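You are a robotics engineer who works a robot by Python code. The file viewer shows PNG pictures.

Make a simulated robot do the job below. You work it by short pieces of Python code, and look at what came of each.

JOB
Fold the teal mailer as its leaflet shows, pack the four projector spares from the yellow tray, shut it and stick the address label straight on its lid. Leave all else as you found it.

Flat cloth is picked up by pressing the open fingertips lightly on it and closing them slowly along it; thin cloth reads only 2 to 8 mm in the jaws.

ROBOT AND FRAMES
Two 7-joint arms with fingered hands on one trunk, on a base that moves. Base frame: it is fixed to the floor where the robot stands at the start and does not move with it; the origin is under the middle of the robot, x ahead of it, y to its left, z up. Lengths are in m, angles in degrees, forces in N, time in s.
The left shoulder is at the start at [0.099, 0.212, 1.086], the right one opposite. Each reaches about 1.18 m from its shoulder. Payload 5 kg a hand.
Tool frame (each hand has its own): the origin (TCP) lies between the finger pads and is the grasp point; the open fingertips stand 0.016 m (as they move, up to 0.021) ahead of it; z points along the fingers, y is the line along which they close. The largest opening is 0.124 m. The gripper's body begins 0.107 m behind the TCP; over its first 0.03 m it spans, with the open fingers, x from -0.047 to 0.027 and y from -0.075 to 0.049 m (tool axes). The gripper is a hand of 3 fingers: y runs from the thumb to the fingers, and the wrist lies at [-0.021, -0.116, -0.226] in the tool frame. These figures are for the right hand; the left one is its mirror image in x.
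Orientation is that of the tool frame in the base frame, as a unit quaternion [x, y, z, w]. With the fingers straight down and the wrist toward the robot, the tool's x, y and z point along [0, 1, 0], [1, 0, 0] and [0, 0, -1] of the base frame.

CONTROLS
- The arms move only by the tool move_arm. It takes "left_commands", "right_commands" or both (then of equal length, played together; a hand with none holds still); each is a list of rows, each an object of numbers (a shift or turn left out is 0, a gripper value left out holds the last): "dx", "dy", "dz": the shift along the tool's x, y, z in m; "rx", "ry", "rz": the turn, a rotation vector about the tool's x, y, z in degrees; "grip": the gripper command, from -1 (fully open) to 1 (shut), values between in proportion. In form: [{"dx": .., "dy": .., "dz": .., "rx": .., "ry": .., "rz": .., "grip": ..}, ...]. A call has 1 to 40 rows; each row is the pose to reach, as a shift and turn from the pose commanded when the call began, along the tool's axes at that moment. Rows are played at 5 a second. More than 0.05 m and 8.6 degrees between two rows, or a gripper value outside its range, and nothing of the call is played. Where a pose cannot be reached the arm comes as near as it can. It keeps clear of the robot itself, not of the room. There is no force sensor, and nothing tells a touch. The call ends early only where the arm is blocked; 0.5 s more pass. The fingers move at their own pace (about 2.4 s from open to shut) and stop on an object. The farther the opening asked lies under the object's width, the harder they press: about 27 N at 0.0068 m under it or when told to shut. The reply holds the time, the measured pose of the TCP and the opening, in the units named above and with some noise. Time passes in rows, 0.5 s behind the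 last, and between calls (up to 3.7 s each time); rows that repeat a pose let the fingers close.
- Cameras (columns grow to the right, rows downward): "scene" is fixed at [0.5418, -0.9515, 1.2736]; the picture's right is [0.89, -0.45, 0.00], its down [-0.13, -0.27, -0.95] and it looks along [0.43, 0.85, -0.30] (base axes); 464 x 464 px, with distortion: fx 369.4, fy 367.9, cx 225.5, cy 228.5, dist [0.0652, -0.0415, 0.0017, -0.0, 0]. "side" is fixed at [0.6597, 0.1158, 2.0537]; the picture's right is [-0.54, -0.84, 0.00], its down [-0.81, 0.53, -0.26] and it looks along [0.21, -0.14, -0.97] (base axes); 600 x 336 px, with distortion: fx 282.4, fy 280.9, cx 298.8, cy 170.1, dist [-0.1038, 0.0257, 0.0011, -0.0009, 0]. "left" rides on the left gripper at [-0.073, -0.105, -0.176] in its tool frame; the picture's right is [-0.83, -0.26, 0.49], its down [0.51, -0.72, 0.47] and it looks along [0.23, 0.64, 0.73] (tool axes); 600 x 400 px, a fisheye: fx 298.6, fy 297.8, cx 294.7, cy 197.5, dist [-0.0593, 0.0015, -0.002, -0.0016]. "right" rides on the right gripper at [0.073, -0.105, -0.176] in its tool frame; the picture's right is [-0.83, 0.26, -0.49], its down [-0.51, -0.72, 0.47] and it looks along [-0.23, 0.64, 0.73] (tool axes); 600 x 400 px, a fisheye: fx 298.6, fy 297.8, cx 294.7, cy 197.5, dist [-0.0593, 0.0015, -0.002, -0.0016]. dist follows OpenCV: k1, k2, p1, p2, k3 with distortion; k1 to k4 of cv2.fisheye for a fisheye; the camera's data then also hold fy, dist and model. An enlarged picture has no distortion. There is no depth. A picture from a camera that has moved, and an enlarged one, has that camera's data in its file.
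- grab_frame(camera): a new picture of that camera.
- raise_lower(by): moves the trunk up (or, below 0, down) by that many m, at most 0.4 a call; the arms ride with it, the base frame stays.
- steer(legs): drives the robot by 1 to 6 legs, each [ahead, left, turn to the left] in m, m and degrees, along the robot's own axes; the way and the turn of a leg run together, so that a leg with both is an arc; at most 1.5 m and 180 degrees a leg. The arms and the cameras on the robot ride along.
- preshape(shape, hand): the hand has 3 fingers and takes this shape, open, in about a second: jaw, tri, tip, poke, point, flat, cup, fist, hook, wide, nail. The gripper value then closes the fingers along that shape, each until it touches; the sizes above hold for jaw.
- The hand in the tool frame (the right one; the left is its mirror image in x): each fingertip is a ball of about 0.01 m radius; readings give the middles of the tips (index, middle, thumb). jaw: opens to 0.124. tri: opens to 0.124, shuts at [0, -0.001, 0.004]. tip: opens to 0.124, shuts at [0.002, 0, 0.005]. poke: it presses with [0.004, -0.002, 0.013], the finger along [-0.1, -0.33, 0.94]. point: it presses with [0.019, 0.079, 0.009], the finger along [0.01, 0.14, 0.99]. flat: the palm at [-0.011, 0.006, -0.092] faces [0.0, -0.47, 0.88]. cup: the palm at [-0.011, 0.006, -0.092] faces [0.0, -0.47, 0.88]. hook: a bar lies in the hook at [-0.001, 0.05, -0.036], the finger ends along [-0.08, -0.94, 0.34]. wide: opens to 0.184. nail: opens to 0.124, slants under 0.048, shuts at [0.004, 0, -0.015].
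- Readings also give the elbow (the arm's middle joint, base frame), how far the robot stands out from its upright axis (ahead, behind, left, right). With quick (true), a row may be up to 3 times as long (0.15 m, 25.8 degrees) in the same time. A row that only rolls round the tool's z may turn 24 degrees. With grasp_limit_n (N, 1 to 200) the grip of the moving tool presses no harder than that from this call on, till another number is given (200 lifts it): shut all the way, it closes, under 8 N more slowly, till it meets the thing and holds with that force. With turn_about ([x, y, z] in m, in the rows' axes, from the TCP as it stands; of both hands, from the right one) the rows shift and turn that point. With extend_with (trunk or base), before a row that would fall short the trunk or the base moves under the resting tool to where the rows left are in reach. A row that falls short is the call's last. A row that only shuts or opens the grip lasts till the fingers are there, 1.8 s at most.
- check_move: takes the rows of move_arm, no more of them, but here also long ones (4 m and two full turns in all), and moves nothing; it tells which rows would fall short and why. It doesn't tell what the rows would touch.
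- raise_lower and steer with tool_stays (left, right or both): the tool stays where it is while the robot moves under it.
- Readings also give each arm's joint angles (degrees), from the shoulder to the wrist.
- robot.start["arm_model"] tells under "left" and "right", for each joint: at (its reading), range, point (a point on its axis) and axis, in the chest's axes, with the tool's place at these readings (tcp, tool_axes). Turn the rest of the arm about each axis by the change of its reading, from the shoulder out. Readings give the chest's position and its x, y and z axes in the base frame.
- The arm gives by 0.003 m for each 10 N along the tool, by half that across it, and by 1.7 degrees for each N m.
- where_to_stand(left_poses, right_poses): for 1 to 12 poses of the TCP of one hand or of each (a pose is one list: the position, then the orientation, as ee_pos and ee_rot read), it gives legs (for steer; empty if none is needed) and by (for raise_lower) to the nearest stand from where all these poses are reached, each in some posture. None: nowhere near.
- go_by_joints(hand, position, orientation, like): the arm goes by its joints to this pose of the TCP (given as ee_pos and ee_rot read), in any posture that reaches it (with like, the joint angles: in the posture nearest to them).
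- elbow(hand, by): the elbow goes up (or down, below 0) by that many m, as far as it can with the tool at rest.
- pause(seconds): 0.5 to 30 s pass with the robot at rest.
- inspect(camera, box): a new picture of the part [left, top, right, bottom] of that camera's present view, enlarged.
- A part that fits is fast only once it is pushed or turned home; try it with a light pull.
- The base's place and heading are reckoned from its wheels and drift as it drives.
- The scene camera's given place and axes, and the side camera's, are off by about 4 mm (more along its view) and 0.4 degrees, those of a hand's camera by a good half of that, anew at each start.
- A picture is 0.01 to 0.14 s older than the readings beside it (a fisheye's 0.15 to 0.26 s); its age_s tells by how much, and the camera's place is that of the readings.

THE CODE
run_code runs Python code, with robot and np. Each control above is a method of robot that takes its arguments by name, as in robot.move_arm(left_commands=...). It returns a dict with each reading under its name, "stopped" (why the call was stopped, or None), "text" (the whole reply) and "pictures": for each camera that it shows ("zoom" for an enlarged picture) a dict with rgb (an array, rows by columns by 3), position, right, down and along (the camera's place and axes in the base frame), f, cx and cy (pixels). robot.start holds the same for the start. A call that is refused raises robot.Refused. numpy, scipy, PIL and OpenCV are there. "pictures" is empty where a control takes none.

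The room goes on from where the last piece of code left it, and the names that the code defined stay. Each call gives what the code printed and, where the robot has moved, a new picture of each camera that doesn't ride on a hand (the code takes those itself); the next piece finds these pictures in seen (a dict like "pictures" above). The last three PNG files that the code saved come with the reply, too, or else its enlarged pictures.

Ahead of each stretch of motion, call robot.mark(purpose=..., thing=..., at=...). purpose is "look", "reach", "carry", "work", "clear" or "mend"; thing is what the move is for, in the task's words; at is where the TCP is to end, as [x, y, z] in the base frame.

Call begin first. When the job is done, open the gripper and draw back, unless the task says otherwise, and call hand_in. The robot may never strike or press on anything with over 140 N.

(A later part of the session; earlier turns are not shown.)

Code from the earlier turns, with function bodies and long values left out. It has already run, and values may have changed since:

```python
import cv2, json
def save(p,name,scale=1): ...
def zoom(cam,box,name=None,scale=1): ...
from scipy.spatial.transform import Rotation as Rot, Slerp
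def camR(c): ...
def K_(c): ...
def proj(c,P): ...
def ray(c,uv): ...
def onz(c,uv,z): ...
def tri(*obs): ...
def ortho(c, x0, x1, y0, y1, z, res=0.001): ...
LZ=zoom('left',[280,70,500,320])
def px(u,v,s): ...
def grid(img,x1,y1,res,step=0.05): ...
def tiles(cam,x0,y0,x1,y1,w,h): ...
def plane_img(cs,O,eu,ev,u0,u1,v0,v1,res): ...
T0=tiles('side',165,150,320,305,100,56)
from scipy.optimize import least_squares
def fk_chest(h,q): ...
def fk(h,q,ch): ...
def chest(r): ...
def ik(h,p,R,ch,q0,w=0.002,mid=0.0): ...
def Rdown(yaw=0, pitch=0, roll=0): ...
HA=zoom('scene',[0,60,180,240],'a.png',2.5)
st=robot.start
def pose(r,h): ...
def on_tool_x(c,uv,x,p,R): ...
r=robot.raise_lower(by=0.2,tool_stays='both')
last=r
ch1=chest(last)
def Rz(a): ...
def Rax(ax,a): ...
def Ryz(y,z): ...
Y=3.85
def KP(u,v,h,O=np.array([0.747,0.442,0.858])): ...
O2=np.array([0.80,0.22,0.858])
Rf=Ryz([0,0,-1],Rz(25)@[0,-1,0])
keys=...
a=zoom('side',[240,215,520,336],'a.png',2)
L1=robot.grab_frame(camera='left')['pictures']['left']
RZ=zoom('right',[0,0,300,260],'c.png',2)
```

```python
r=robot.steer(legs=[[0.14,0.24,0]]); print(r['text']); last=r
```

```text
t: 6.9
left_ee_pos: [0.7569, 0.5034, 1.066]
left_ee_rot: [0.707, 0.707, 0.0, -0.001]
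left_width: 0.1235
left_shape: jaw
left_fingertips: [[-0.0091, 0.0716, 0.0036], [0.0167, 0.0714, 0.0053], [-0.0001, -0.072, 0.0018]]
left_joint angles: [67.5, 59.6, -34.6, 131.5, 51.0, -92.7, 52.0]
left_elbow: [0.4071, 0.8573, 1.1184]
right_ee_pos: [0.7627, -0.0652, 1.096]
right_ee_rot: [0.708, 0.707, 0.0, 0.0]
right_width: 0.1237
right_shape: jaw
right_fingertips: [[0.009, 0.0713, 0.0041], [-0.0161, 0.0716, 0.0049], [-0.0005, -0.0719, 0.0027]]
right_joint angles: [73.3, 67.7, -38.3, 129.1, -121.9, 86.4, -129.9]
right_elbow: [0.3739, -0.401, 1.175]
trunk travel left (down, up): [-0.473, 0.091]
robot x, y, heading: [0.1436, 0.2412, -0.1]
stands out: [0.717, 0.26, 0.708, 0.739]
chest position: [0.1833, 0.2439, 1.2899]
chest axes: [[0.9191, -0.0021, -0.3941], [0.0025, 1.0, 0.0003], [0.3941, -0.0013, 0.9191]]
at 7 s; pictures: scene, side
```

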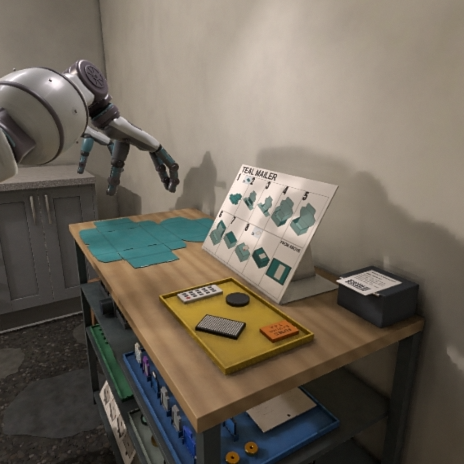

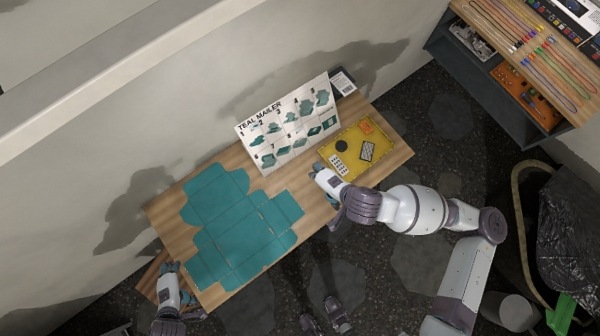

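```python
A_=0.0738; B_=0.1146; H_=0.072; LID=0.1447; TK=0.066; SO=0.0742; SP=0.0065; SI=0.0701
def mir(P): return [(u,-v) for u,v in P]
def miru(P): return [(-u,v) for u,v in P]
earF=[(-0.0765,0.1125),(-0.0774,0.1816),(-0.1283,0.1816),(-0.141,0.1574),(-0.1442,0.1125)]
flap=[(0.149,0.1047),(0.1525,0.121),(0.1685,0.141),(0.187,0.156),(0.2088,0.1675),(0.2618,0.1675),(0.2834,0.1047)]
notch=[(-0.1458+0.012*np.sin(t),0.012*np.cos(t)) for t in np.linspace(0,np.pi,7)]
POLY={'base':[(-A_,B_),(A_,B_),(A_,-B_),(-A_,-B_)],
'front':[(-A_,0.1125),(-0.1458,0.1125)]+notch+[(-0.1458,-0.1125),(-A_,-0.1125)],
'back':[(A_,0.1125),(0.1461,0.1125),(0.1461,-0.1125),(A_,-0.1125)],
'lid':[(0.1461,0.1047),(0.2908,0.1047),(0.2908,-0.1047),(0.1461,-0.1047)],
'tuck':[(0.2908,0.0994),(0.335,0.0994),(0.3505,0.093),(0.357,0.0775),(0.357,-0.0775),(0.3505,-0.093),(0.335,-0.0994),(0.2908,-0.0994)],
'eFL':earF,'eFR':mir(earF),'eBL':miru(earF),'eBR':mir(miru(earF)),'fL':flap,'fR':mir(flap),
'oL':[(-0.0748,B_),(-0.0748,0.1888),(0.0748,0.1888),(0.0748,B_)],'sL':[(-0.0712,0.1888),(-0.0711,0.1953),(0.0711,0.1953),(0.0712,0.1888)],
'iL':[(-0.0711,0.1953),(-0.0678,0.2654),(0.0678,0.2654),(0.0711,0.1953)]}
for k in 'osi': POLY[k+'R']=mir(POLY[k+'L'])
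# hinge: parent, point, axis (positive = fold inward)
HINGE={'front':('base',(-A_,0),(0,1,0)),'back':('base',(A_,0),(0,-1,0)),'lid':('back',(0.1461,0),(0,-1,0)),'tuck':('lid',(0.2908,0),(0,-1,0)),
'eFL':('front',(0,0.1125),(1,0,0)),'eFR':('front',(0,-0.1125),(-1,0,0)),'eBL':('back',(0,0.1125),(1,0,0)),'eBR':('back',(0,-0.1125),(-1,0,0)),
'fL':('lid',(0,0.1047),(1,0,0)),'fR':('lid',(0,-0.1047),(-1,0,0)),
'oL':('base',(0,B_),(1,0,0)),'sL':('oL',(0,0.1888),(1,0,0)),'iL':('sL',(0,0.1953),(1,0,0)),
'oR':('base',(0,-B_),(-1,0,0)),'sR':('oR',(0,-0.1888),(-1,0,0)),'iR':('sR',(0,-0.1953),(-1,0,0))}
def panelT(S,k):
    # S: dict with O (centre of base, top face), yaw, and fold angles
    if k=='base': return Rz(S['yaw'])@S.get('tilt',np.eye(3)),np.array(S['O'],float)
    par,pt,ax=HINGE[k]; R,t=panelT(S,par); c=np.array([pt[0],pt[1],-0.001]); Ri=Rax(ax,S.get(k,0.))
    return R@Ri, R@(c-Ri@c)+t
def PP(S,k,u,v,w=0.):
    R,t=panelT(S,k); return R@np.array([u,v,w])+t
def poly3(S,k,w=0.):
    R,t=panelT(S,k); P=np.array(POLY[k]); return np.c_[P,np.full(len(P),w)]@R.T+t
def overlay(c,S,scale=2,col=(255,60,60),keys=None,im=None):
    if im is None: im=cv2.resize(c['rgb'],None,fx=scale,fy=scale,interpolation=cv2.INTER_CUBIC)
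    for k in (keys or POLY):
        P=poly3(S,k); Q=np.concatenate([np.linspace(P[i],P[(i+1)%len(P)],6) for i in range(len(P))])
        if c.get('model')!='fisheye' and ((Q-c['position'])@camR(c)[2]).min()<0.02: continue
        uv=(proj(c,Q)+.5)*scale-.5
        cv2.polylines(im,[np.round(uv*16).astype(np.int32)],True,col,1,cv2.LINE_AA,4)
    return im
# free straight edges of the flat blank
segs=[((-0.1458,0.11),(-0.1458,0.015)),((-0.0785,0.1816),(-0.127,0.1816)),((-0.1283,0.1816),(-0.141,0.1574)),((0.0785,0.1816),(0.127,0.1816)),((0.1283,0.1816),(0.141,0.1574)),
((-0.0711,0.1953),(-0.0678,0.2654)),((0.0711,0.1953),(0.0678,0.2654)),((-0.02,0.2654),(0.02,0.2654)),((0.2088,0.1675),(0.2618,0.1675)),((0.2618,0.1675),(0.2834,0.1047)),((0.2908,0.0994),(0.335,0.0994)),((0.357,0.0775),(0.357,0.0))]
segs+= [((a[0],-a[1]),(b[0],-b[1])) for a,b in segs]
EP=[];ED=[]
for a,b in segs:
    a=np.array(a);b=np.array(b);n=max(2,int(np.linalg.norm(b-a)/0.008))
    for t in np.linspace(0.15,0.85,n): EP.append(np.r_[a+(b-a)*t,0]); ED.append(np.r_[(b-a)/np.linalg.norm(b-a),0])
EP=np.array(EP);ED=np.array(ED)
L2=zoom('left',[300,0,600,300]); L2b=zoom('left',[330,170,560,400]); R2=zoom('right',[0,20,280,300])
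S0={'O':np.array([0.797,0.289,0.858]),'yaw':3.85}
save(overlay(L2,S0),'a.png'); save(overlay(L2b,S0),'b.png'); save(overlay(R2,S0),'c.png')
```

```text
at 7 s; pictures: a.png, b.png, c.png
```

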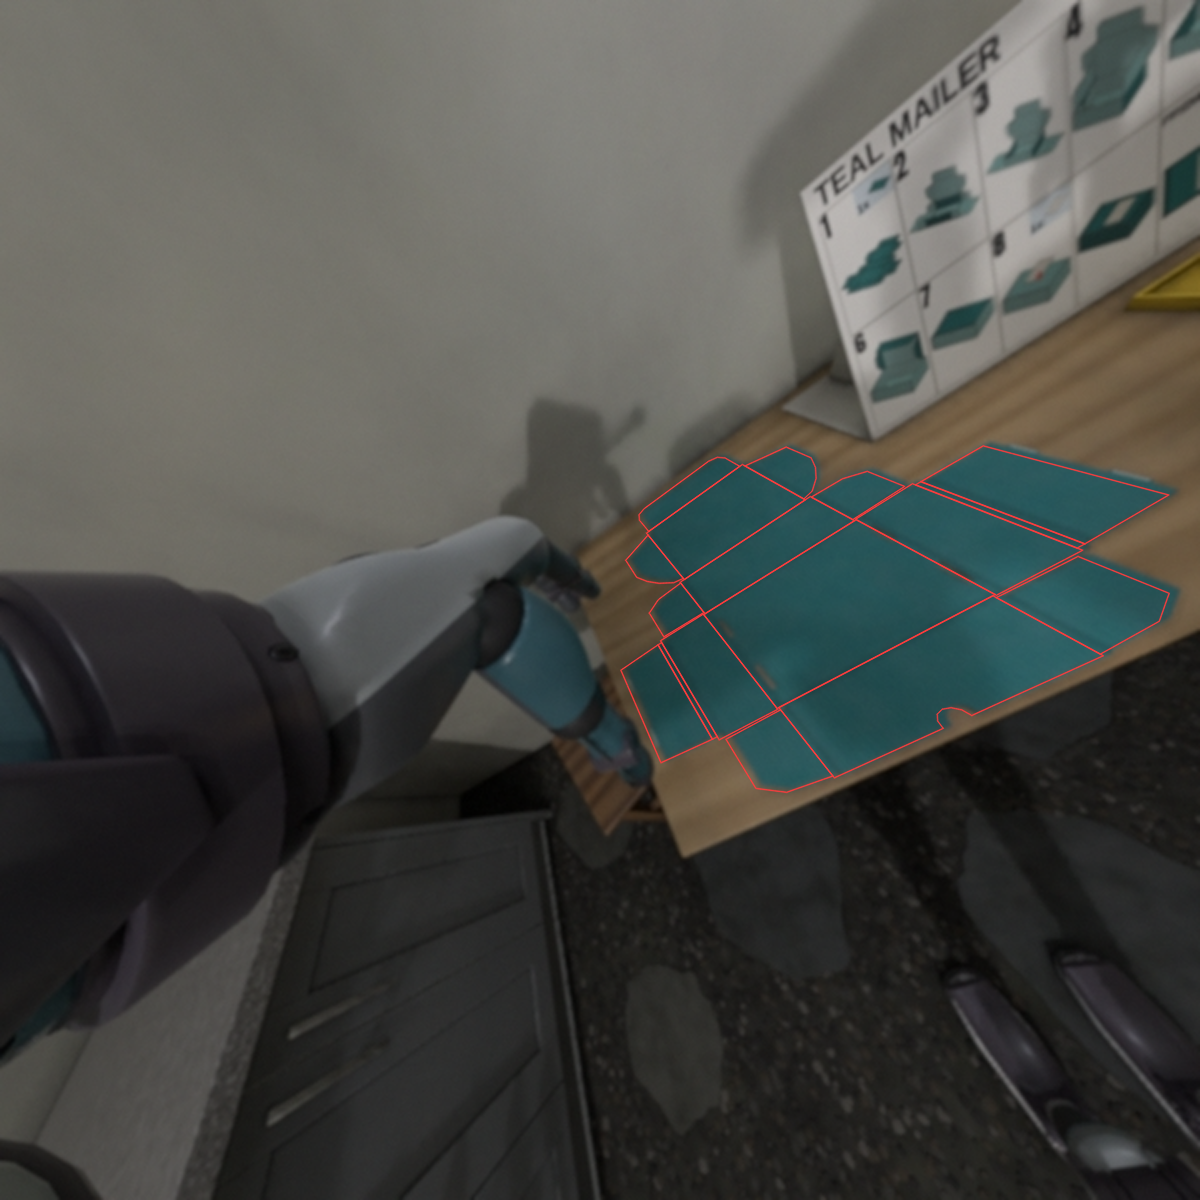

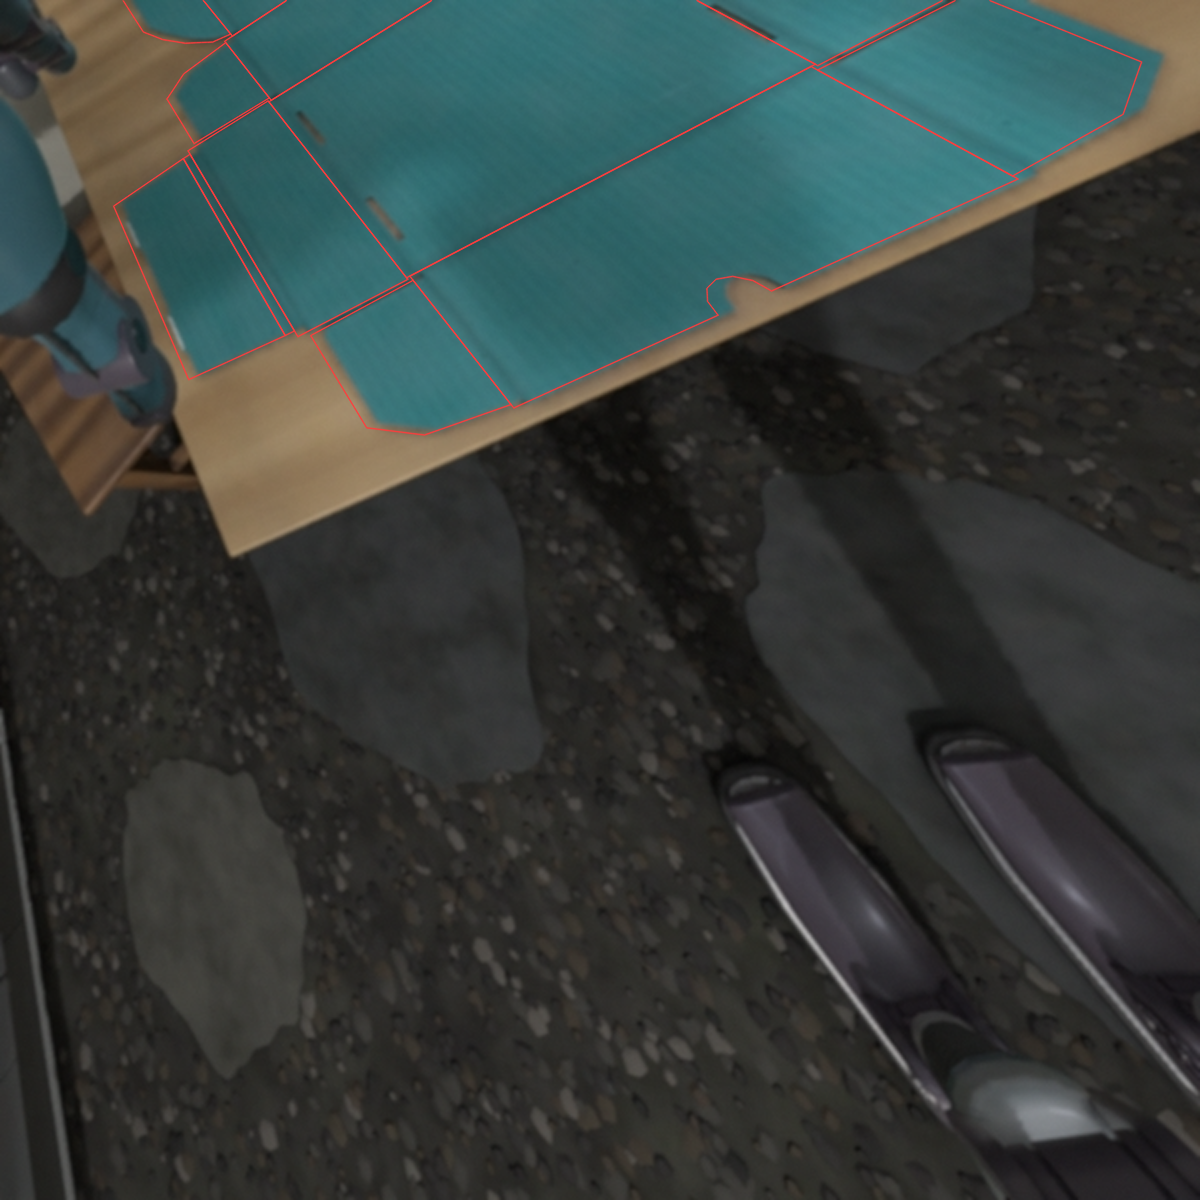

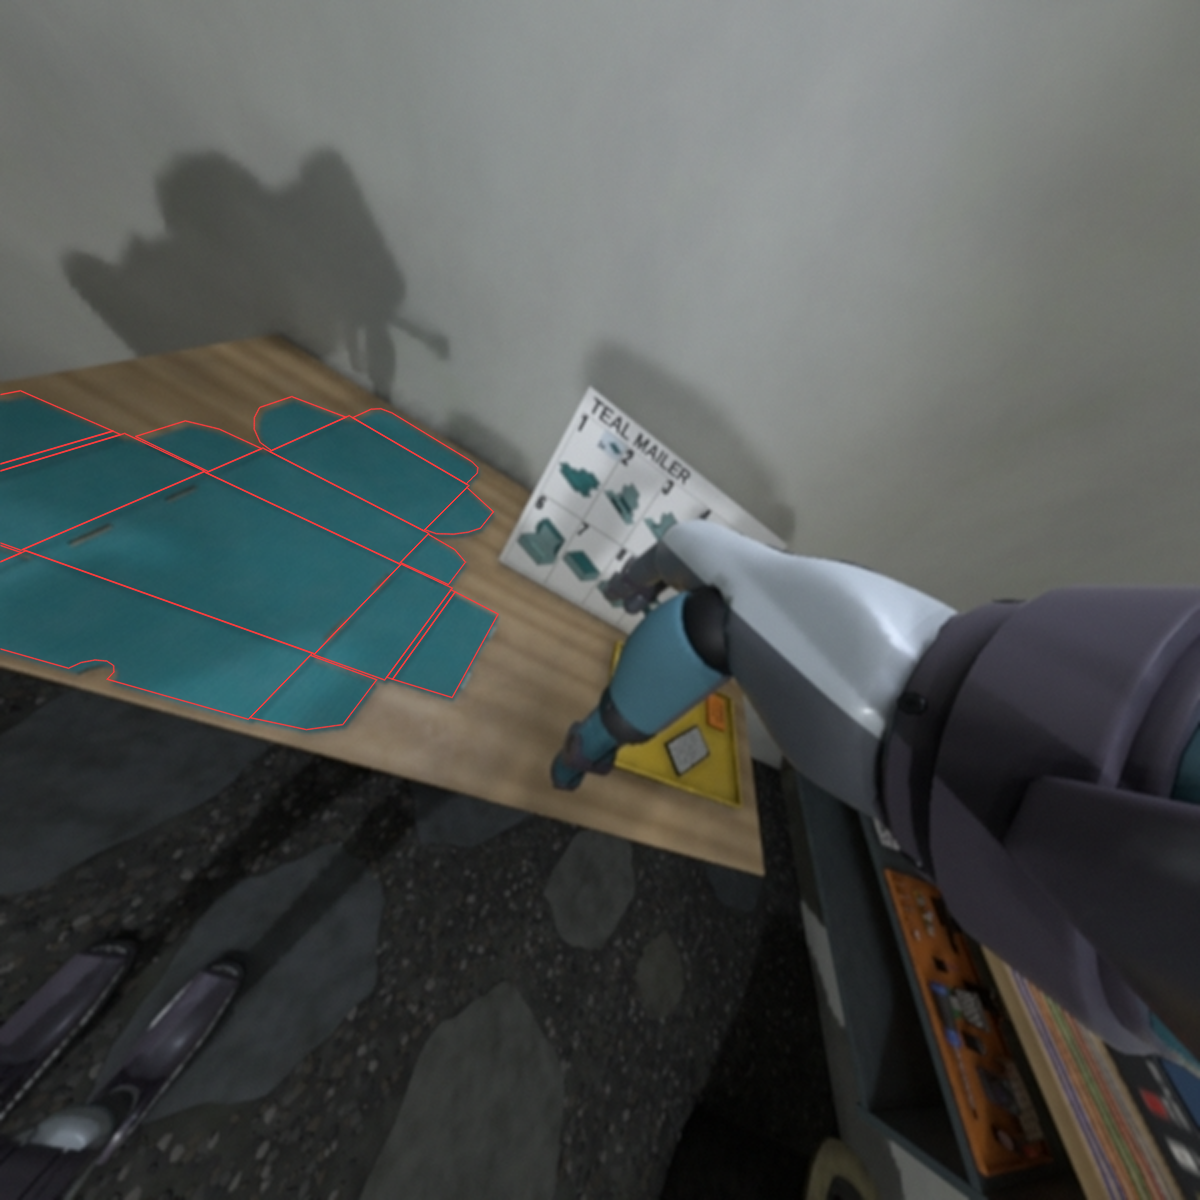

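```python
from scipy.ndimage import map_coordinates, gaussian_filter
CAL={k:np.zeros(6) for k in ('scene','side','left','right')}
def corr(c,name,x=None,pre=None):
    x=CAL[name] if x is None else x
    R=camR(c); d=dict(c); pos=c['position']+R.T@x[3:]; R2=(R.T@Rot.from_rotvec(x[:3]).as_matrix()).T
    if pre is not None:
        Q=Rz(pre[2]); pos=Q@pos+[pre[0],pre[1],0]; R2=R2@Q.T
    d['position']=pos; d['right'],d['down'],d['along']=R2; return d
def teal(c):
    im=c['rgb'].astype(float); return gaussian_filter(im[...,1]*0.5+im[...,2]*0.5-im[...,0],0.7)
def find_edges(c,S,rng_m=0.012):
    R,t=panelT(S,'base'); P=EP@R.T+t; D=ED@R.T; T=teal(c); H,W=T.shape; out=[]
    for i in range(len(P)):
        if ((P[i]-c['position'])@camR(c)[2])<0.05: continue
        a=proj(c,P[i]); d=proj(c,P[i]+D[i]*0.002)-a; d/=np.linalg.norm(d); n=np.array([-d[1],d[0]])
        L=max(4,np.linalg.norm(proj(c,P[i]+np.cross(D[i],[0,0,1])*rng_m)-a)); s=np.arange(-L,L,0.25); q=a+s[:,None]*n
        if q.min()<2 or q[:,0].max()>W-3 or q[:,1].max()>H-3: continue
        v=map_coordinates(T,[q[:,1],q[:,0]],order=1)
        lo,hi=sorted([v[:3].mean(),v[-3:].mean()])
        if hi<25 or lo>-8: continue
        th=(hi+lo)/2*0.5+hi*0.25; k=np.where(np.diff(np.sign(v-th))!=0)[0]
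        if len(k)!=1: continue
        k=k[0]; ss=s[k]+0.25*(th-v[k])/(v[k+1]-v[k]); out.append((i,a+ss*n,n))
    return out
SC=zoom('scene',[70,195,220,285])
obsets=[('side',c,False) for c in T0]+[('scene',SC,False),('left',LZ,True),('right',RZ,True),('left',L2,False),('left',L2b,False),('right',R2,False)]
tipobs=[(HA,px(325,1067,2.5),pose(st,'right')[0]+pose(st,'right')[1]@st['right_fingertips'][2]),(HA,px(893,1027,2.5),pose(st,'right')[0]+pose(st,'right')[1]@st['right_fingertips'][1]),(HA,px(253,803,2.5),pose(st,'left')[0]+pose(st,'left')[1]@st['left_fingertips'][2])]
x=np.r_[0.797,0.289,0.858,3.85,1.0,np.zeros(3),np.zeros(24)]
names=['scene','side','left','right']
def unpack(x): return {'O':x[:3],'yaw':x[3]},x[4],x[5:8],{n:x[8+6*i:14+6*i] for i,n in enumerate(names)}
for it in range(3):
    S,sc,pre,cal=unpack(x)
    E=[find_edges(corr(c,n,cal[n],pre if (p_ or n in('scene','side')) else None),S,0.014 if it==0 else 0.006) for n,c,p_ in obsets]
    def f(x,parts=False):
        S,sc,pre,cal=unpack(x); R,t=panelT(S,'base'); P=sc*EP@R.T+t; res=[]
        for (n,c,p_),e in zip(obsets,E):
            if not e: continue
            cc=corr(c,n,cal[n],pre if (p_ or n in('scene','side')) else None); idx=[a[0] for a in e]
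            d=((proj(cc,P[idx])-np.array([a[1] for a in e]))*np.array([a[2] for a in e])).sum(1)
            dist=np.linalg.norm(P[idx]-cc['position'],axis=1); res.append(d/c['f']*dist/0.0008*(0.4 if n=='side' else 1))
        if parts: return res
        for c,uv,Pt in tipobs:
            cc=corr(c,'scene',cal['scene']); res.append((proj(cc,Pt)-uv)/c['f']*np.linalg.norm(Pt-cc['position'])/0.0012)
        res+= [pre/[0.005,0.005,0.3]]+[cal[n]/(np.array([np.radians(.3)]*3+[.003,.003,.005])*(1 if n in('scene','side') else .55)) for n in names]
        return np.concatenate(res)
    s=least_squares(f,x,loss='soft_l1',x_scale='jac'); x=s.x
    print([len(e) for e in E],x[:8])
S,sc,pre,cal=unpack(x)
for n in names: print(n,np.degrees(cal[n][:3]),cal[n][3:])
print([round(float(np.std(a)),2) for a in f(x,True)]); print(np.sqrt(np.diag(np.linalg.inv(s.jac.T@s.jac)))[:8])
```

```text
[48, 24, 36, 17, 25, 23, 1, 0, 117, 82, 100, 122, 44, 94] [ 0.7948  0.285   0.8551  3.8097  0.9919 -0.0005  0.0033 -0.1227]
[49, 25, 38, 20, 25, 25, 15, 2, 121, 86, 118, 154, 71, 117] [ 0.7941  0.2846  0.8555  3.7603  0.9916 -0.0012  0.0038 -0.1559]
[49, 25, 38, 20, 25, 25, 15, 2, 120, 86, 118, 154, 71, 118] [ 0.7941  0.2846  0.8554  3.7602  0.9917 -0.0013  0.0038 -0.1561]
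scene [ 0.048  -0.0376 -0.0749] [0.0014 0.004  0.0018]
side [0.0744 0.3776 0.0586] [0.0019 0.0011 0.0091]
left [ 0.1846 -0.3492  0.1493] [ 0.0024  0.0041 -0.0004]
right [-0.2775 -0.0555 -0.2655] [ 0.0009 -0.0031 -0.001 ]
[0.1, 0.07, 0.12, 0.06, 0.07, 0.14, 0.13, 0.04, 0.22, 1.47, 0.96, 1.26, 1.11, 1.24]
[0.001  0.0024 0.0016 0.1089 0.0046 0.0008 0.0013 0.0345]
at 7 s; pictures: 045_zoom.png
```

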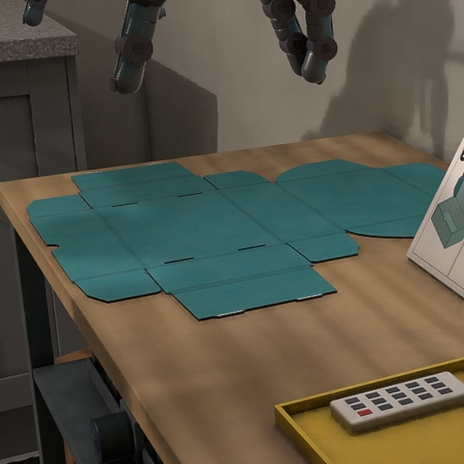

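```python
def orient(c,e):
    T=teal(c); out=[]
    for i,q,n in e:
        a=map_coordinates(T,[[q[1]+3*n[1],q[1]-3*n[1]],[q[0]+3*n[0],q[0]-3*n[0]]],order=1)
        out.append((i,q,n if a[0]<a[1] else -n))
    return out
E=[orient(c,e) for (n,c,p_),e in zip(obsets,E)]
x2=np.r_[x,np.zeros(8)]
bi=[0]*8+[1,2,3,4,5,6]
def f2(x,parts=False):
    S,sc,pre,cal=unpack(x); R,t=panelT(S,'base'); P=sc*EP@R.T+t; res=[]
    for j,((n,c,p_),e) in enumerate(zip(obsets,E)):
        cc=corr(c,n,cal[n],pre if (p_ or n in('scene','side')) else None); idx=[a[0] for a in e]
        d=((proj(cc,P[idx])-np.array([a[1] for a in e]))*np.array([a[2] for a in e])).sum(1)-x[32+bi[j]]
        dist=np.linalg.norm(P[idx]-cc['position'],axis=1); res.append(d/c['f']*dist/0.0008*(0.5 if n=='side' else 0.7))
    if parts: return res
    for c,uv,Pt in tipobs:
        cc=corr(c,'scene',cal['scene']); res.append((proj(cc,Pt)-uv)/c['f']*np.linalg.norm(Pt-cc['position'])/0.0012)
    res+= [pre/[0.005,0.005,0.3],x[32:]/1.5]+[cal[n]/(np.array([np.radians(.3)]*3+[.003,.003,.005])*(1 if n in('scene','side') else .55)) for n in names]
    return np.concatenate(res)
s=least_squares(f2,x2,loss='soft_l1',x_scale='jac'); x2=s.x
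S,sc,pre,cal=unpack(x2); print(x2[:8],x2[32:])
for n in names: print(n,np.degrees(cal[n][:3]),cal[n][3:])
print([round(float(np.std(a)),2) for a in f2(x2,True)]); print(np.sqrt(np.diag(np.linalg.inv(s.jac.T@s.jac)))[:8])
```

```text
[ 0.7957  0.285   0.8541  3.7167  1.0011 -0.0014  0.0034 -0.2104] [0.1327 0.3835 0.3226 0.3397 0.3946 0.0372 0.7557 0.    ]
scene [ 0.0003 -0.0029 -0.0966] [ 0.0032  0.0033 -0.0037]
side [0.1542 0.3168 0.0748] [0.003  0.0003 0.0004]
left [ 0.0585 -0.3525  0.2769] [ 0.0009  0.0024 -0.0007]
right [-0.0733 -0.0997 -0.1157] [-0.0004 -0.0008  0.0021]
[0.12, 0.09, 0.11, 0.09, 0.09, 0.12, 0.15, 0.05, 0.15, 0.47, 0.41, 0.49, 0.51, 0.55]
[0.0009 0.0016 0.0015 0.1079 0.0036 0.0007 0.0012 0.0404]
at 7 s; pictures: none, as the robot has not moved
```

```python
for n in names: CAL[n]=cal[n].copy()
PRE=pre.copy()
def fix(c,name): return corr(c,name,None,PRE if name in('scene','side') else None)
def Z(cam,box): return fix(zoom(cam,box),cam)
def G(cam): return fix(robot.grab_frame(camera=cam)['pictures'][cam],cam)
S={'O':np.array([0.7957,0.285,0.8541]),'yaw':3.72}
TY=3.72; ZT=0.852
def BP(u,v,h,S_=None):
    S_=S_ or S; return np.array(S_['O'])+Rz(S_['yaw'])@np.array([u,v,h])
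cmd={h:list(pose(last,h))+[-1.0] for h in('left','right')}
def sync(r,hs=('left','right')):
    for h in hs: cmd[h][0],cmd[h][1]=pose(r,h)
def g_of(w): return float(np.clip(1-2*w/0.124,-1,1))
def ang(Ra,Rb): return np.degrees(Rot.from_matrix(Ra.T@Rb).magnitude())
def slerp(Ra,Rb,t): return Ra@Rot.from_rotvec(Rot.from_matrix(Ra.T@Rb).as_rotvec()*t).as_matrix()
def dense(wps,blend=0.3,n=24):
    # waypoints (p,R,g) -> dense path with rounded corners
    def li(a,b,t): return (a[0]+(b[0]-a[0])*t,slerp(a[1],b[1],t),a[2]+(b[2]-a[2])*t)
    out=[tuple(wps[0])]; cur=tuple(wps[0])
    for i in range(1,len(wps)):
        w=wps[i]
        if i<len(wps)-1 and blend>0:
            la=np.linalg.norm(w[0]-wps[i-1][0])+0.002*ang(w[1],wps[i-1][1])+1e-9; lb=np.linalg.norm(w[0]-wps[i+1][0])+0.002*ang(w[1],wps[i+1][1])+1e-9
            d=min(la,lb)*blend; a=li(w,wps[i-1],d/la); b=li(w,wps[i+1],d/lb)
            out+=[li(cur,a,t) for t in np.linspace(0,1,n)[1:]]
            out+=[li(li(a,w,t),li(w,b,t),t) for t in np.linspace(0,1,9)[1:]]; cur=b
        else:
            out+=[li(cur,w,t) for t in np.linspace(0,1,n if blend>0 else 3)[1:]]; cur=w
    return out
def cost(D,v,w): return np.array([max(np.linalg.norm(b[0]-a[0])/v,ang(a[1],b[1])/w,abs(b[2]-a[2])/0.8,1e-7) for a,b in zip(D[:-1],D[1:])])
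def prof(n,ramp=2.0):
    t=np.arange(n)+0.5; sp=np.minimum(1,np.minimum(t+0.5,n-t+0.0)/ramp); return np.cumsum(sp)/sp.sum()
def timed(D,v=0.18,w=38,n=None):
    c=np.r_[0,np.cumsum(cost(D,v,w))]
    if n is None:
        n=1
        while (np.diff(np.r_[0,prof(n)]).max()*c[-1])>0.2: n+=1
    out=[]
    for s in prof(n)*c[-1]:
        i=min(np.searchsorted(c,s,side='right')-1,len(D)-2); t=np.clip((s-c[i])/(c[i+1]-c[i]),0,1); a,b=D[i],D[i+1]
        out.append((a[0]+(b[0]-a[0])*t,slerp(a[1],b[1],t),a[2]+(b[2]-a[2])*t))
    return out
def path(h,wps,v=0.18,w=38,blend=0.3,n=None,start=None):
    cur=tuple(start or cmd[h]); W=[cur]
    for a in wps:
        a=list(a)+[None]*(3-len(a)); W.append(tuple(W[-1][i] if a[i] is None else (np.array(a[i],float) if i<2 else a[i]) for i in range(3)))
    return timed(dense(W,blend),v,w,n)
def rows(base,P):
    out=[]
    for p,R,g in P:
        d=base[1].T@(p-base[0]); rv=np.degrees(Rot.from_matrix(base[1].T@R).as_rotvec())
        out.append(dict(dx=float(d[0]),dy=float(d[1]),dz=float(d[2]),rx=float(rv[0]),ry=float(rv[1]),rz=float(rv[2]),grip=float(np.clip(g,-1,1))))
    return out
def report(r,hs):
    for h in hs:
        p,R=pose(r,h); print(h,'pos',p,'err mm',((p-cmd[h][0])*1000).round(1),'deg',np.degrees(Rot.from_matrix(R@cmd[h][1].T).as_rotvec()).round(1),'w',r[h+'_width'],'q',r[h+'_joint angles'],'\n   tips',r[h+'_fingertips'])
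def play(left=None,right=None,quiet=False,**kw):
    global last
    Ps={h:list(P) for h,P in (('left',left),('right',right)) if P}
    n=max(len(P) for P in Ps.values())
    for P in Ps.values(): P+=[P[-1]]*(n-len(P))
    k=int(np.ceil(n/40)); m=int(np.ceil(n/k))
    for i in range(0,n,m):
        r=robot.move_arm(**{h+'_commands':rows(cmd[h],P[i:i+m]) for h,P in Ps.items()},**kw); last=r
        for h,P in Ps.items(): cmd[h]=list(P[min(i+m,n)-1])
        if r['stopped']:
            print('STOPPED',r['stopped']); print(r['text']); report(r,Ps); raise RuntimeError('stopped')
    if not quiet: print('t',r['t'],'rows',n); report(r,Ps)
    return r
def chk(left=None,right=None):
    Ps={h:list(P) for h,P in (('left',left),('right',right)) if P}
    n=max(len(P) for P in Ps.values())
    for P in Ps.values(): P+=[P[-1]]*(n-len(P))
    idx=np.unique(np.round(np.linspace(0,n-1,min(n,40))).astype(int))
    print(robot.check_move(**{h+'_commands':rows(cmd[h],[P[i] for i in idx]) for h,P in Ps.items()})['text'])
def simq(h,P,q0=None,every=4):
    q=np.array(q0 if q0 is not None else last[h+'_joint angles']); ch=chest(last)
    for i,(p,R,g) in enumerate(P):
        q,e,er,pts=ik(h,p,R,ch,q,w=0.004)
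        if i%every==0 or i==len(P)-1: print(i,p.round(3),q.round(0),round(e,4),round(er,1),'elbow',pts[3].round(2))
    return q
S1_=dict(S); S1_['O']=BP(-0.042,0.158,0)
def flap_pose(a,Sx,R0,u=0.235,v=0.153):
    c=BP(A_,0,-0.001,Sx); Q=Rax(Rz(Sx['yaw'])@[0,-1,0],a); return c+Q@(BP(u,v,-0.001,Sx)-c),Q@Rz(Sx['yaw'])@R0
for yw in (0,15):
    R0=Ryz([0,0,-1],Rz(yw)@[0,-1,0]); p0,Rr=flap_pose(0,S1_,R0)
    P=path('left',[(p0+[-0.02,0.09,0.04],Rr),(p0,Rr)]); P+=[flap_pose(a,S1_,R0)+(1,) for a in np.arange(8,121,8)]
    print(yw,len(P)); simq('left',P); chk(left=P)
```

```text
0 35
0 [0.763 0.509 1.061] [ 67.  59. -34. 129.  53. -93.  53.] 0.0 0.0 elbow [0.41 0.86 1.11]
4 [0.81  0.558 1.018] [ 64.  57. -29. 111.  67. -92.  61.] 0.0 0.0 elbow [0.4  0.85 1.09]
8 [0.858 0.606 0.975] [ 63.  53. -25.  90.  79. -94.  67.] 0.0 0.0 elbow [0.42 0.83 1.07]
12 [0.905 0.654 0.932] [ 65.  47. -23.  66.  88. -97.  73.] 0.0 0.0 elbow [0.45 0.79 1.05]
16 [0.954 0.672 0.882] [ 70.  39. -21.  41.  93. -99.  80.] 0.0 0.0 elbow [0.5  0.75 1.05]
20 [0.967 0.608 0.876] [ 64.  37. -19.  52.  93. -90.  81.] 0.0 0.0 elbow [0.48 0.73 1.01]
24 [0.93  0.605 0.957] [ 48.  41.  -5.  77.  97. -74.  66.] 0.0 0.0 elbow [0.39 0.77 0.97]
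28 [0.857 0.601 1.006] [ 33.  36.  11.  93. 102. -65.  41.] 0.0 0.0 elbow [0.3  0.74 0.91]
32 [0.768 0.595 1.01 ] [ 25.  23.  25.  99. 112. -69.   6.] 0.0 0.0 elbow [0.25 0.65 0.85]
34 [0.727 0.592 0.993] [ 24.  16.  30.  97. 119. -76. -12.] 0.0 0.0 elbow [0.24 0.61 0.83]
every row is in reach
left fingertips at the last pose, as now bent (base frame): [[0.785, 0.592, 1.037], [0.798, 0.592, 1.015], [0.666, 0.587, 0.957]]
15 37
0 [0.762 0.509 1.061] [ 67.  60. -34. 130.  52. -92.  54.] 0.0 0.0 elbow [0.4  0.86 1.11]
4 [0.805 0.552 1.023] [ 62.  59. -28. 115.  64. -89.  64.] 0.0 0.0 elbow [0.39 0.86 1.1 ]
8 [0.847 0.595 0.985] [ 58.  56. -23.  99.  76. -88.  73.] 0.0 0.0 elbow [0.39 0.84 1.07]
12 [0.889 0.638 0.946] [ 56.  51. -19.  82.  85. -87.  81.] 0.0 0.0 elbow [0.4  0.82 1.04]
16 [0.932 0.681 0.908] [ 57.  46. -15.  65.  94. -87.  91.] 0.0 0.0 elbow [0.42 0.79 1.02]
20 [0.966 0.616 0.857] [ 56.  39. -16.  62.  93. -81.  99.] 0.0 0.0 elbow [0.44 0.75 0.99]
24 [0.954 0.607 0.919] [ 47.  40.  -6.  76.  95. -69.  86.] 0.0 0.0 elbow [0.38 0.76 0.96]
28 [0.897 0.603 0.987] [ 35.  34.   9.  89. 102. -60.  59.] 0.0 0.0 elbow [0.32 0.73 0.9 ]
32 [0.813 0.598 1.014] [ 28.  22.  22.  94. 113. -66.  24.] 0.0 0.0 elbow [0.28 0.65 0.85]
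36 [0.727 0.592 0.993] [ 28.  12.  31.  90. 126. -84.  -9.] 0.0 0.0 elbow [0.27 0.57 0.82]
every row is in reach
left fingertips at the last pose, as now bent (base frame): [[0.785, 0.595, 1.037], [0.797, 0.588, 1.017], [0.666, 0.587, 0.958]]
at 7 s; pictures: scene, side
```

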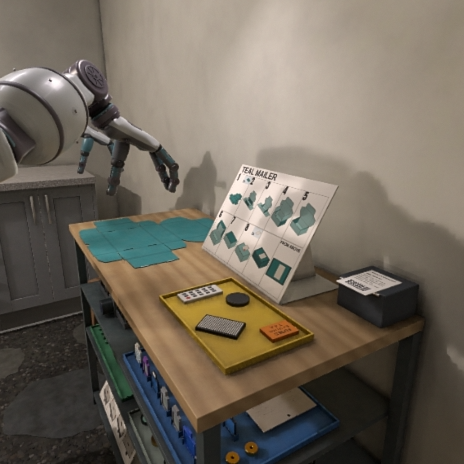

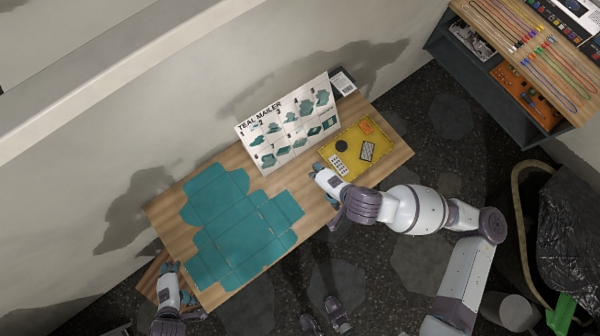

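```python
Rh=Rdown(TY+60); ph=BP(-0.04,-0.03,0.11)
q,e,er,pts=ik('right',ph,Rh,chest(last),[70,50,-45,115,55,-85,0]); print(q,e,er,pts[3])
# joint-space preview
q0=np.array(last['right_joint angles'])
for t in np.linspace(0,1,7): print(fk('right',q0+(q-q0)*t,chest(last))[0])
```

```text
[ 69.1517  33.0833 -48.0332 116.9612  61.6775 -79.188   -0.3913] 5.756577926159669e-07 0.000253825031024529 [ 0.5157 -0.2074  1.0103]
[ 0.7617 -0.0642  1.095 ]
[0.7233 0.1452 1.1529]
[0.7256 0.2234 1.3053]
[0.8283 0.1888 1.379 ]
[0.9385 0.1592 1.2779]
[0.9203 0.1979 1.0865]
[0.7577 0.2525 0.9641]
at 7 s; pictures: none, as the robot has not moved
```

```python
robot.mark(purpose='reach',thing='teal mailer (base)',at=[float(a) for a in BP(-0.04,-0.03,0.012)])
try:
    r=robot.go_by_joints(hand='right',position=[float(a) for a in ph],orientation=[float(a) for a in Rot.from_matrix(Rh).as_quat()],like=[float(a) for a in q]); last=r
    cmd['right'][0],cmd['right'][1]=ph,Rh; print(r['text']); report(r,['right','left'])
except robot.Refused as e: print('refused',e)
```

```text
t: 14.2
left_ee_pos: [0.7572, 0.5037, 1.0658]
left_ee_rot: [0.707, 0.707, 0.0, -0.001]
left_width: 0.1235
left_shape: jaw
left_fingertips: [[-0.0091, 0.0716, 0.0036], [0.0167, 0.0714, 0.0053], [-0.0001, -0.072, 0.0018]]
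left_joint angles: [67.5, 59.6, -34.6, 131.5, 51.0, -92.7, 52.0]
left_elbow: [0.4071, 0.8573, 1.1184]
right_ee_pos: [0.7574, 0.2523, 0.9649]
right_ee_rot: [0.227, 0.974, 0.003, 0.001]
right_width: 0.1238
right_shape: jaw
right_fingertips: [[0.009, 0.0713, 0.0041], [-0.0161, 0.0716, 0.0049], [-0.0005, -0.0719, 0.0027]]
right_joint angles: [69.1, 33.2, -48.0, 117.2, 61.6, -79.0, -0.4]
right_elbow: [0.5169, -0.2081, 1.0102]
trunk travel left (down, up): [-0.473, 0.091]
robot x, y, heading: [0.1437, 0.2412, -0.1]
stands out: [0.711, 0.26, 0.708, 0.544]
chest position: [0.1837, 0.2443, 1.2898]
chest axes: [[0.9189, -0.0022, -0.3945], [0.0024, 1.0, 0.0], [0.3945, -0.001, 0.9189]]
right pos [0.7574 0.2523 0.9649] err mm [-0.3 -0.2  0.8] deg [ 0.3 -0.2  0. ] w 0.1238 q [69.1, 33.2, -48.0, 117.2, 61.6, -79.0, -0.4] 
   tips [[0.009, 0.0713, 0.0041], [-0.0161, 0.0716, 0.0049], [-0.0005, -0.0719, 0.0027]]
left pos [0.7572 0.5037 1.0658] err mm [ 0.3  0.3 -0.2] deg [0. 0. 0.] w 0.1235 q [67.5, 59.6, -34.6, 131.5, 51.0, -92.7, 52.0] 
   tips [[-0.0091, 0.0716, 0.0036], [0.0167, 0.0714, 0.0053], [-0.0001, -0.072, 0.0018]]
at 14 s; pictures: scene, side
```

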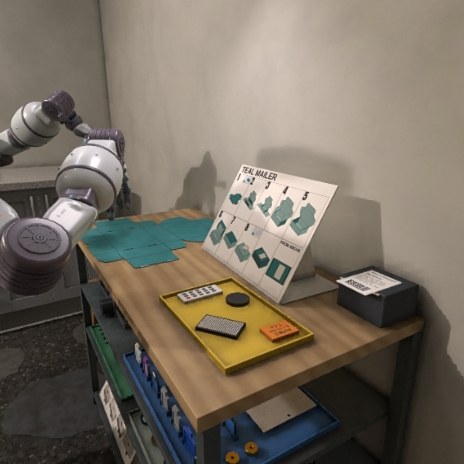

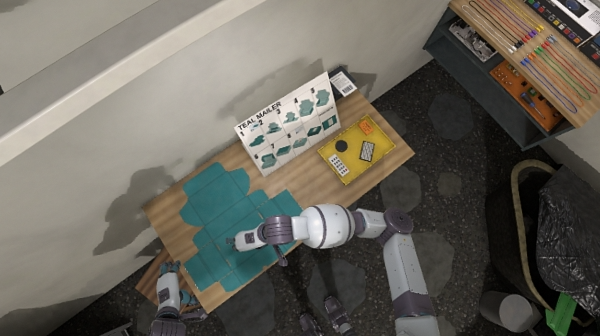

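```python
S1_=dict(S); S1_['O']=BP(-0.042,0.165,0)
RF0=Ryz([0,0,-1],Rz(15)@[0,-1,0]); pf,Rf=flap_pose(0,S1_,RF0,v=0.157)
PL=path('left',[(pf+Rz(TY)@[-0.06,0.12,0.12],slerp(cmd['left'][1],Rf,0.7),g_of(0.06)),(pf-Rf[:,2]*0.07+[0,0,0.0],Rf,g_of(0.04))])
PR=path('right',[(BP(-0.04,-0.03,0.028),Rh,g_of(0.07))],n=len(PL))
r=play(PL,PR)
```

```text
t 18.5 rows 19
left pos [0.9455 0.6853 0.8527] err mm [ 0.6  0.2 -0.4] deg [-0.   0.1 -0.2] w 0.0402 q [56.7, 42.7, -15.0, 56.2, 96.6, -84.6, 92.8] 
   tips [[-0.0078, 0.0266, 0.0038], [0.0164, 0.0303, 0.0046], [-0.0004, -0.0286, 0.0031]]
right pos [0.7572 0.2538 0.8817] err mm [-0.5  1.3 -0.4] deg [ 0.3 -0.2  0. ] w 0.0699 q [63.1, 33.6, -50.6, 114.1, 56.9, -72.4, -4.3] 
   tips [[0.0083, 0.0454, 0.0051], [-0.0153, 0.0449, 0.0051], [-0.0001, -0.0459, 0.0045]]
at 18 s; pictures: scene, side
```

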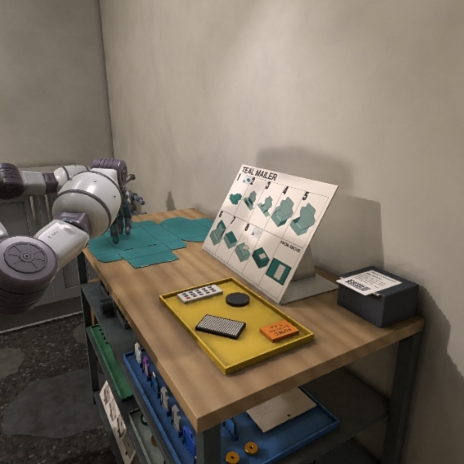

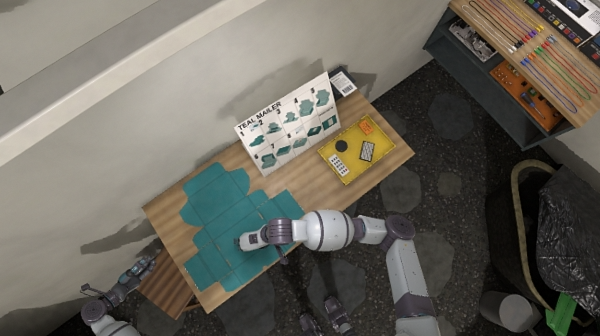

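```python
r=play(right=path('right',[(BP(-0.04,-0.03,0.012),)],v=0.04))
def readings(n=6):
    out=[robot.grab_frame(camera='side') for _ in range(n)]
    return out
rr=robot.inspect(camera='scene',box=[85,190,165,270]); print(rr.keys()); save(rr['pictures']['zoom'],'a.png',2)
```

```text
t 19.5 rows 4
right pos [0.7588 0.2514 0.8695] err mm [ 1.1 -1.1  3.4] deg [ 0.3 -0.2  0. ] w 0.0698 q [62.3, 33.6, -50.9, 113.3, 56.4, -71.3, -5.1] 
   tips [[0.0083, 0.0454, 0.0051], [-0.0153, 0.0449, 0.0051], [0.0009, -0.0451, 0.0038]]
dict_keys(['stopped', 'text', '5.79 times; it has an f, cx and cy of its own', 'pictures'])
at 20 s; pictures: scene, side, a.png
```

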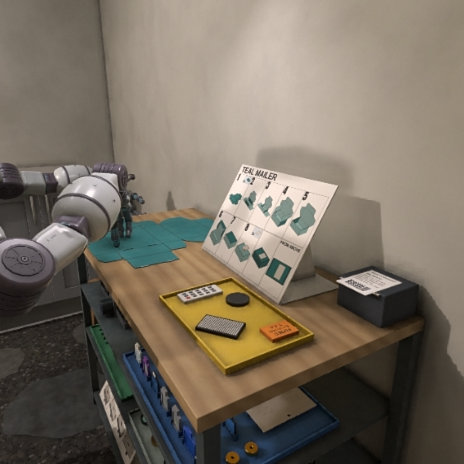

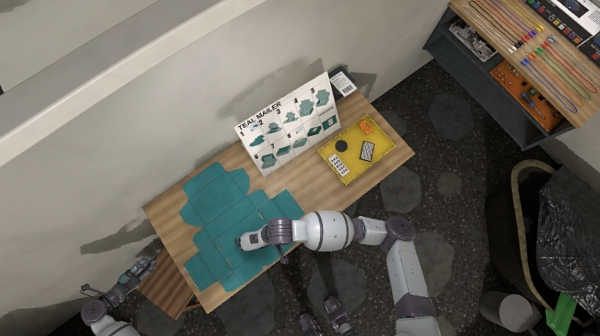

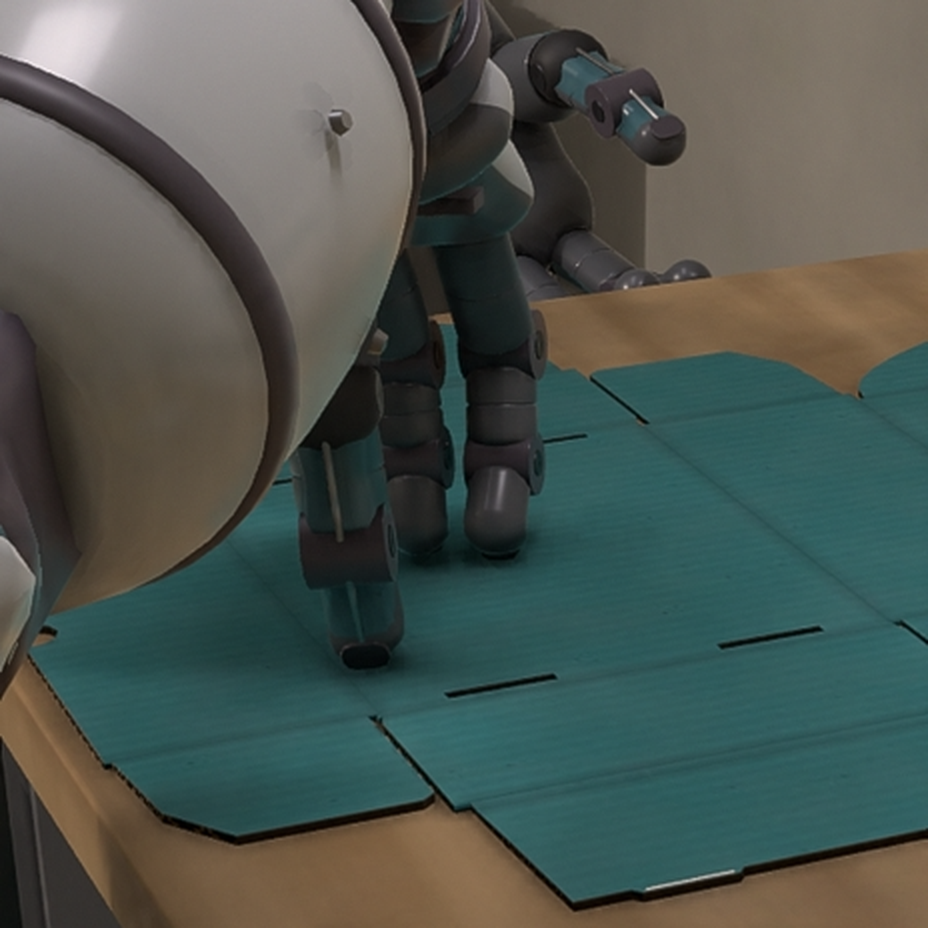

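```python
def fit_flat(cs,S_,rng=0.008):
    S_=dict(S_)
    for it in range(3):
        E=[orient(c,find_edges(c,S_,rng if it==0 else 0.005)) for c in cs]
        def f(x):
            R,t=panelT({'O':[x[0],x[1],S_['O'][2]],'yaw':x[2]},'base'); P=EP@R.T+t; res=[]
            for c,e in zip(cs,E):
                if e: res.append(((proj(c,P[[a[0] for a in e]])-np.array([a[1] for a in e]))*np.array([a[2] for a in e])).sum(1))
            return np.concatenate(res)
        s=least_squares(f,[S_['O'][0],S_['O'][1],S_['yaw']],loss='soft_l1',x_scale=[.001,.001,.3]); S_['O']=np.array([s.x[0],s.x[1],S_['O'][2]]); S_['yaw']=s.x[2]
    print('n',[len(e) for e in E],'rms',np.std(s.fun).round(2),S_); return S_
robot.mark(purpose='carry',thing='teal mailer (slide its edges over the table edge)',at=[float(a) for a in BP(-0.04,-0.03,0.012,S1_)])
d=S1_['O']-S['O']; p_start=cmd['right'][0].copy()
r=play(right=path('right',[(p_start+d*0.25,)],v=0.08))
Sx=dict(S); Sx['O']=S['O']+d*0.25
c=Z('side',[130,150,330,336]); save(overlay(c,Sx),'a.png')
```

```text
t 20.8 rows 5
right pos [0.7465 0.2921 0.8683] err mm [ 1.9 -0.8  2.2] deg [ 0.1 -0.4  0. ] w 0.0692 q [62.6, 29.7, -52.8, 113.7, 52.4, -72.8, -1.5] 
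   tips [[0.008, 0.0448, 0.0056], [-0.0148, 0.0432, 0.0054], [0.0007, -0.0468, 0.003]]
at 21 s; pictures: scene, side, a.png
```

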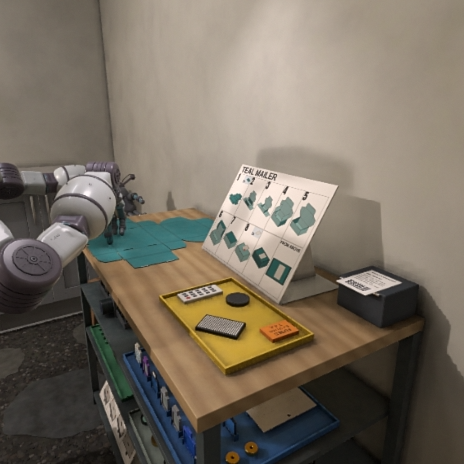

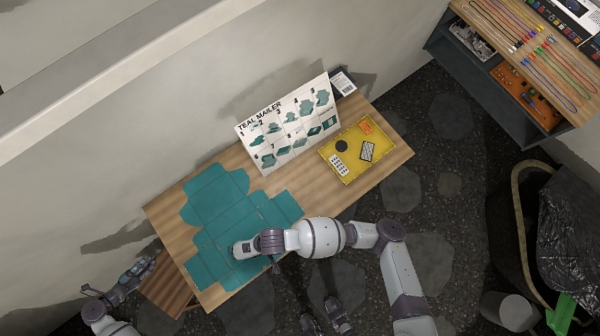

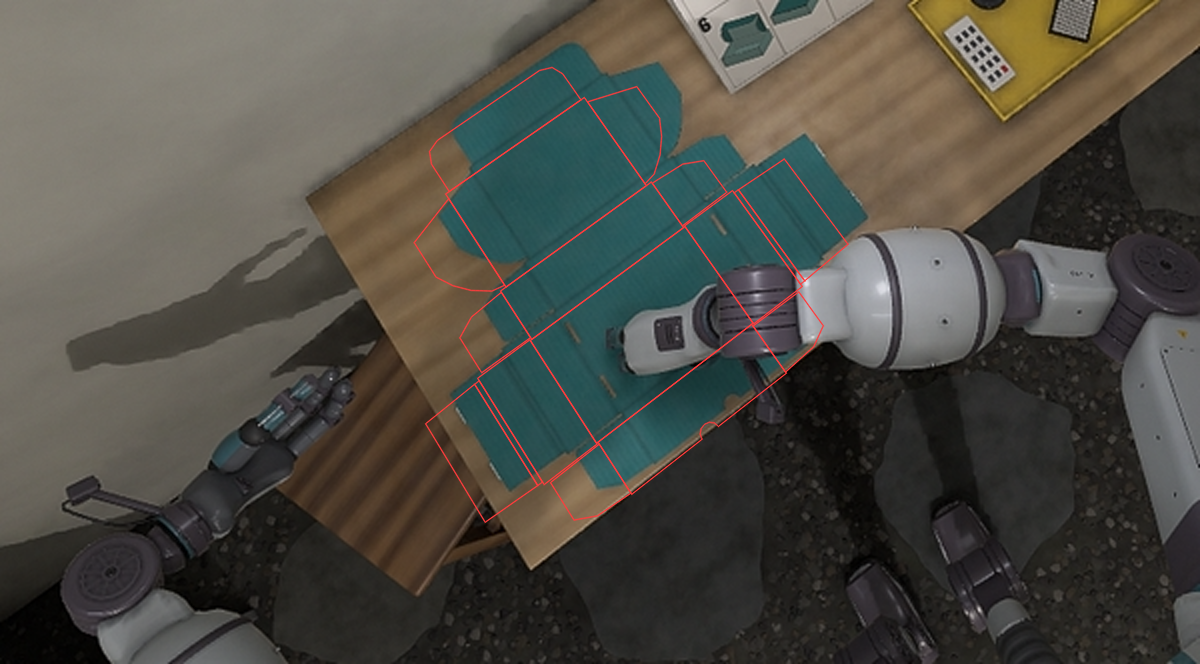

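```python
robot.mark(purpose='mend',thing='teal mailer (press with the pads)',at=[float(a) for a in BP(-0.04,0.0,0.012)])
Rh=Rdown(TY+80,0.8,-13)
for t,rad in (([0.009,0.0713,0.0041],0.01),([-0.0161,0.0716,0.0049],0.0117),([-0.0005,-0.0719,0.0027],0.011)): print(Rz(-TY)@Rh@np.array(t)-[0,0,rad])
P=path('right',[(BP(-0.048,0.008,0.024),None,g_of(0.085)),(BP(-0.04,0.0,0.022),Rh,-1)],v=0.06,w=25)
P+=path('right',[(BP(-0.04,0.0,0.011),)],v=0.03,start=P[-1])
r=play(right=P)
c=Z('scene',[85,190,165,270]); save(c,'a.png',2)
```

```text
[ 0.0047  0.0717 -0.015 ]
[ 0.029   0.0676 -0.0119]
[-0.0114 -0.071  -0.0145]
t 23.3 rows 11
right pos [0.7564 0.2826 0.8666] err mm [0.6 0.2 1.5] deg [ 0.3  0.  -0.3] w 0.1192 q [64.7, 32.8, -56.0, 114.0, 57.0, -66.9, -24.6] 
   tips [[0.008, 0.07, 0.0044], [-0.0162, 0.071, 0.0051], [0.0005, -0.073, 0.002]]
at 23 s; pictures: scene, side, a.png
```

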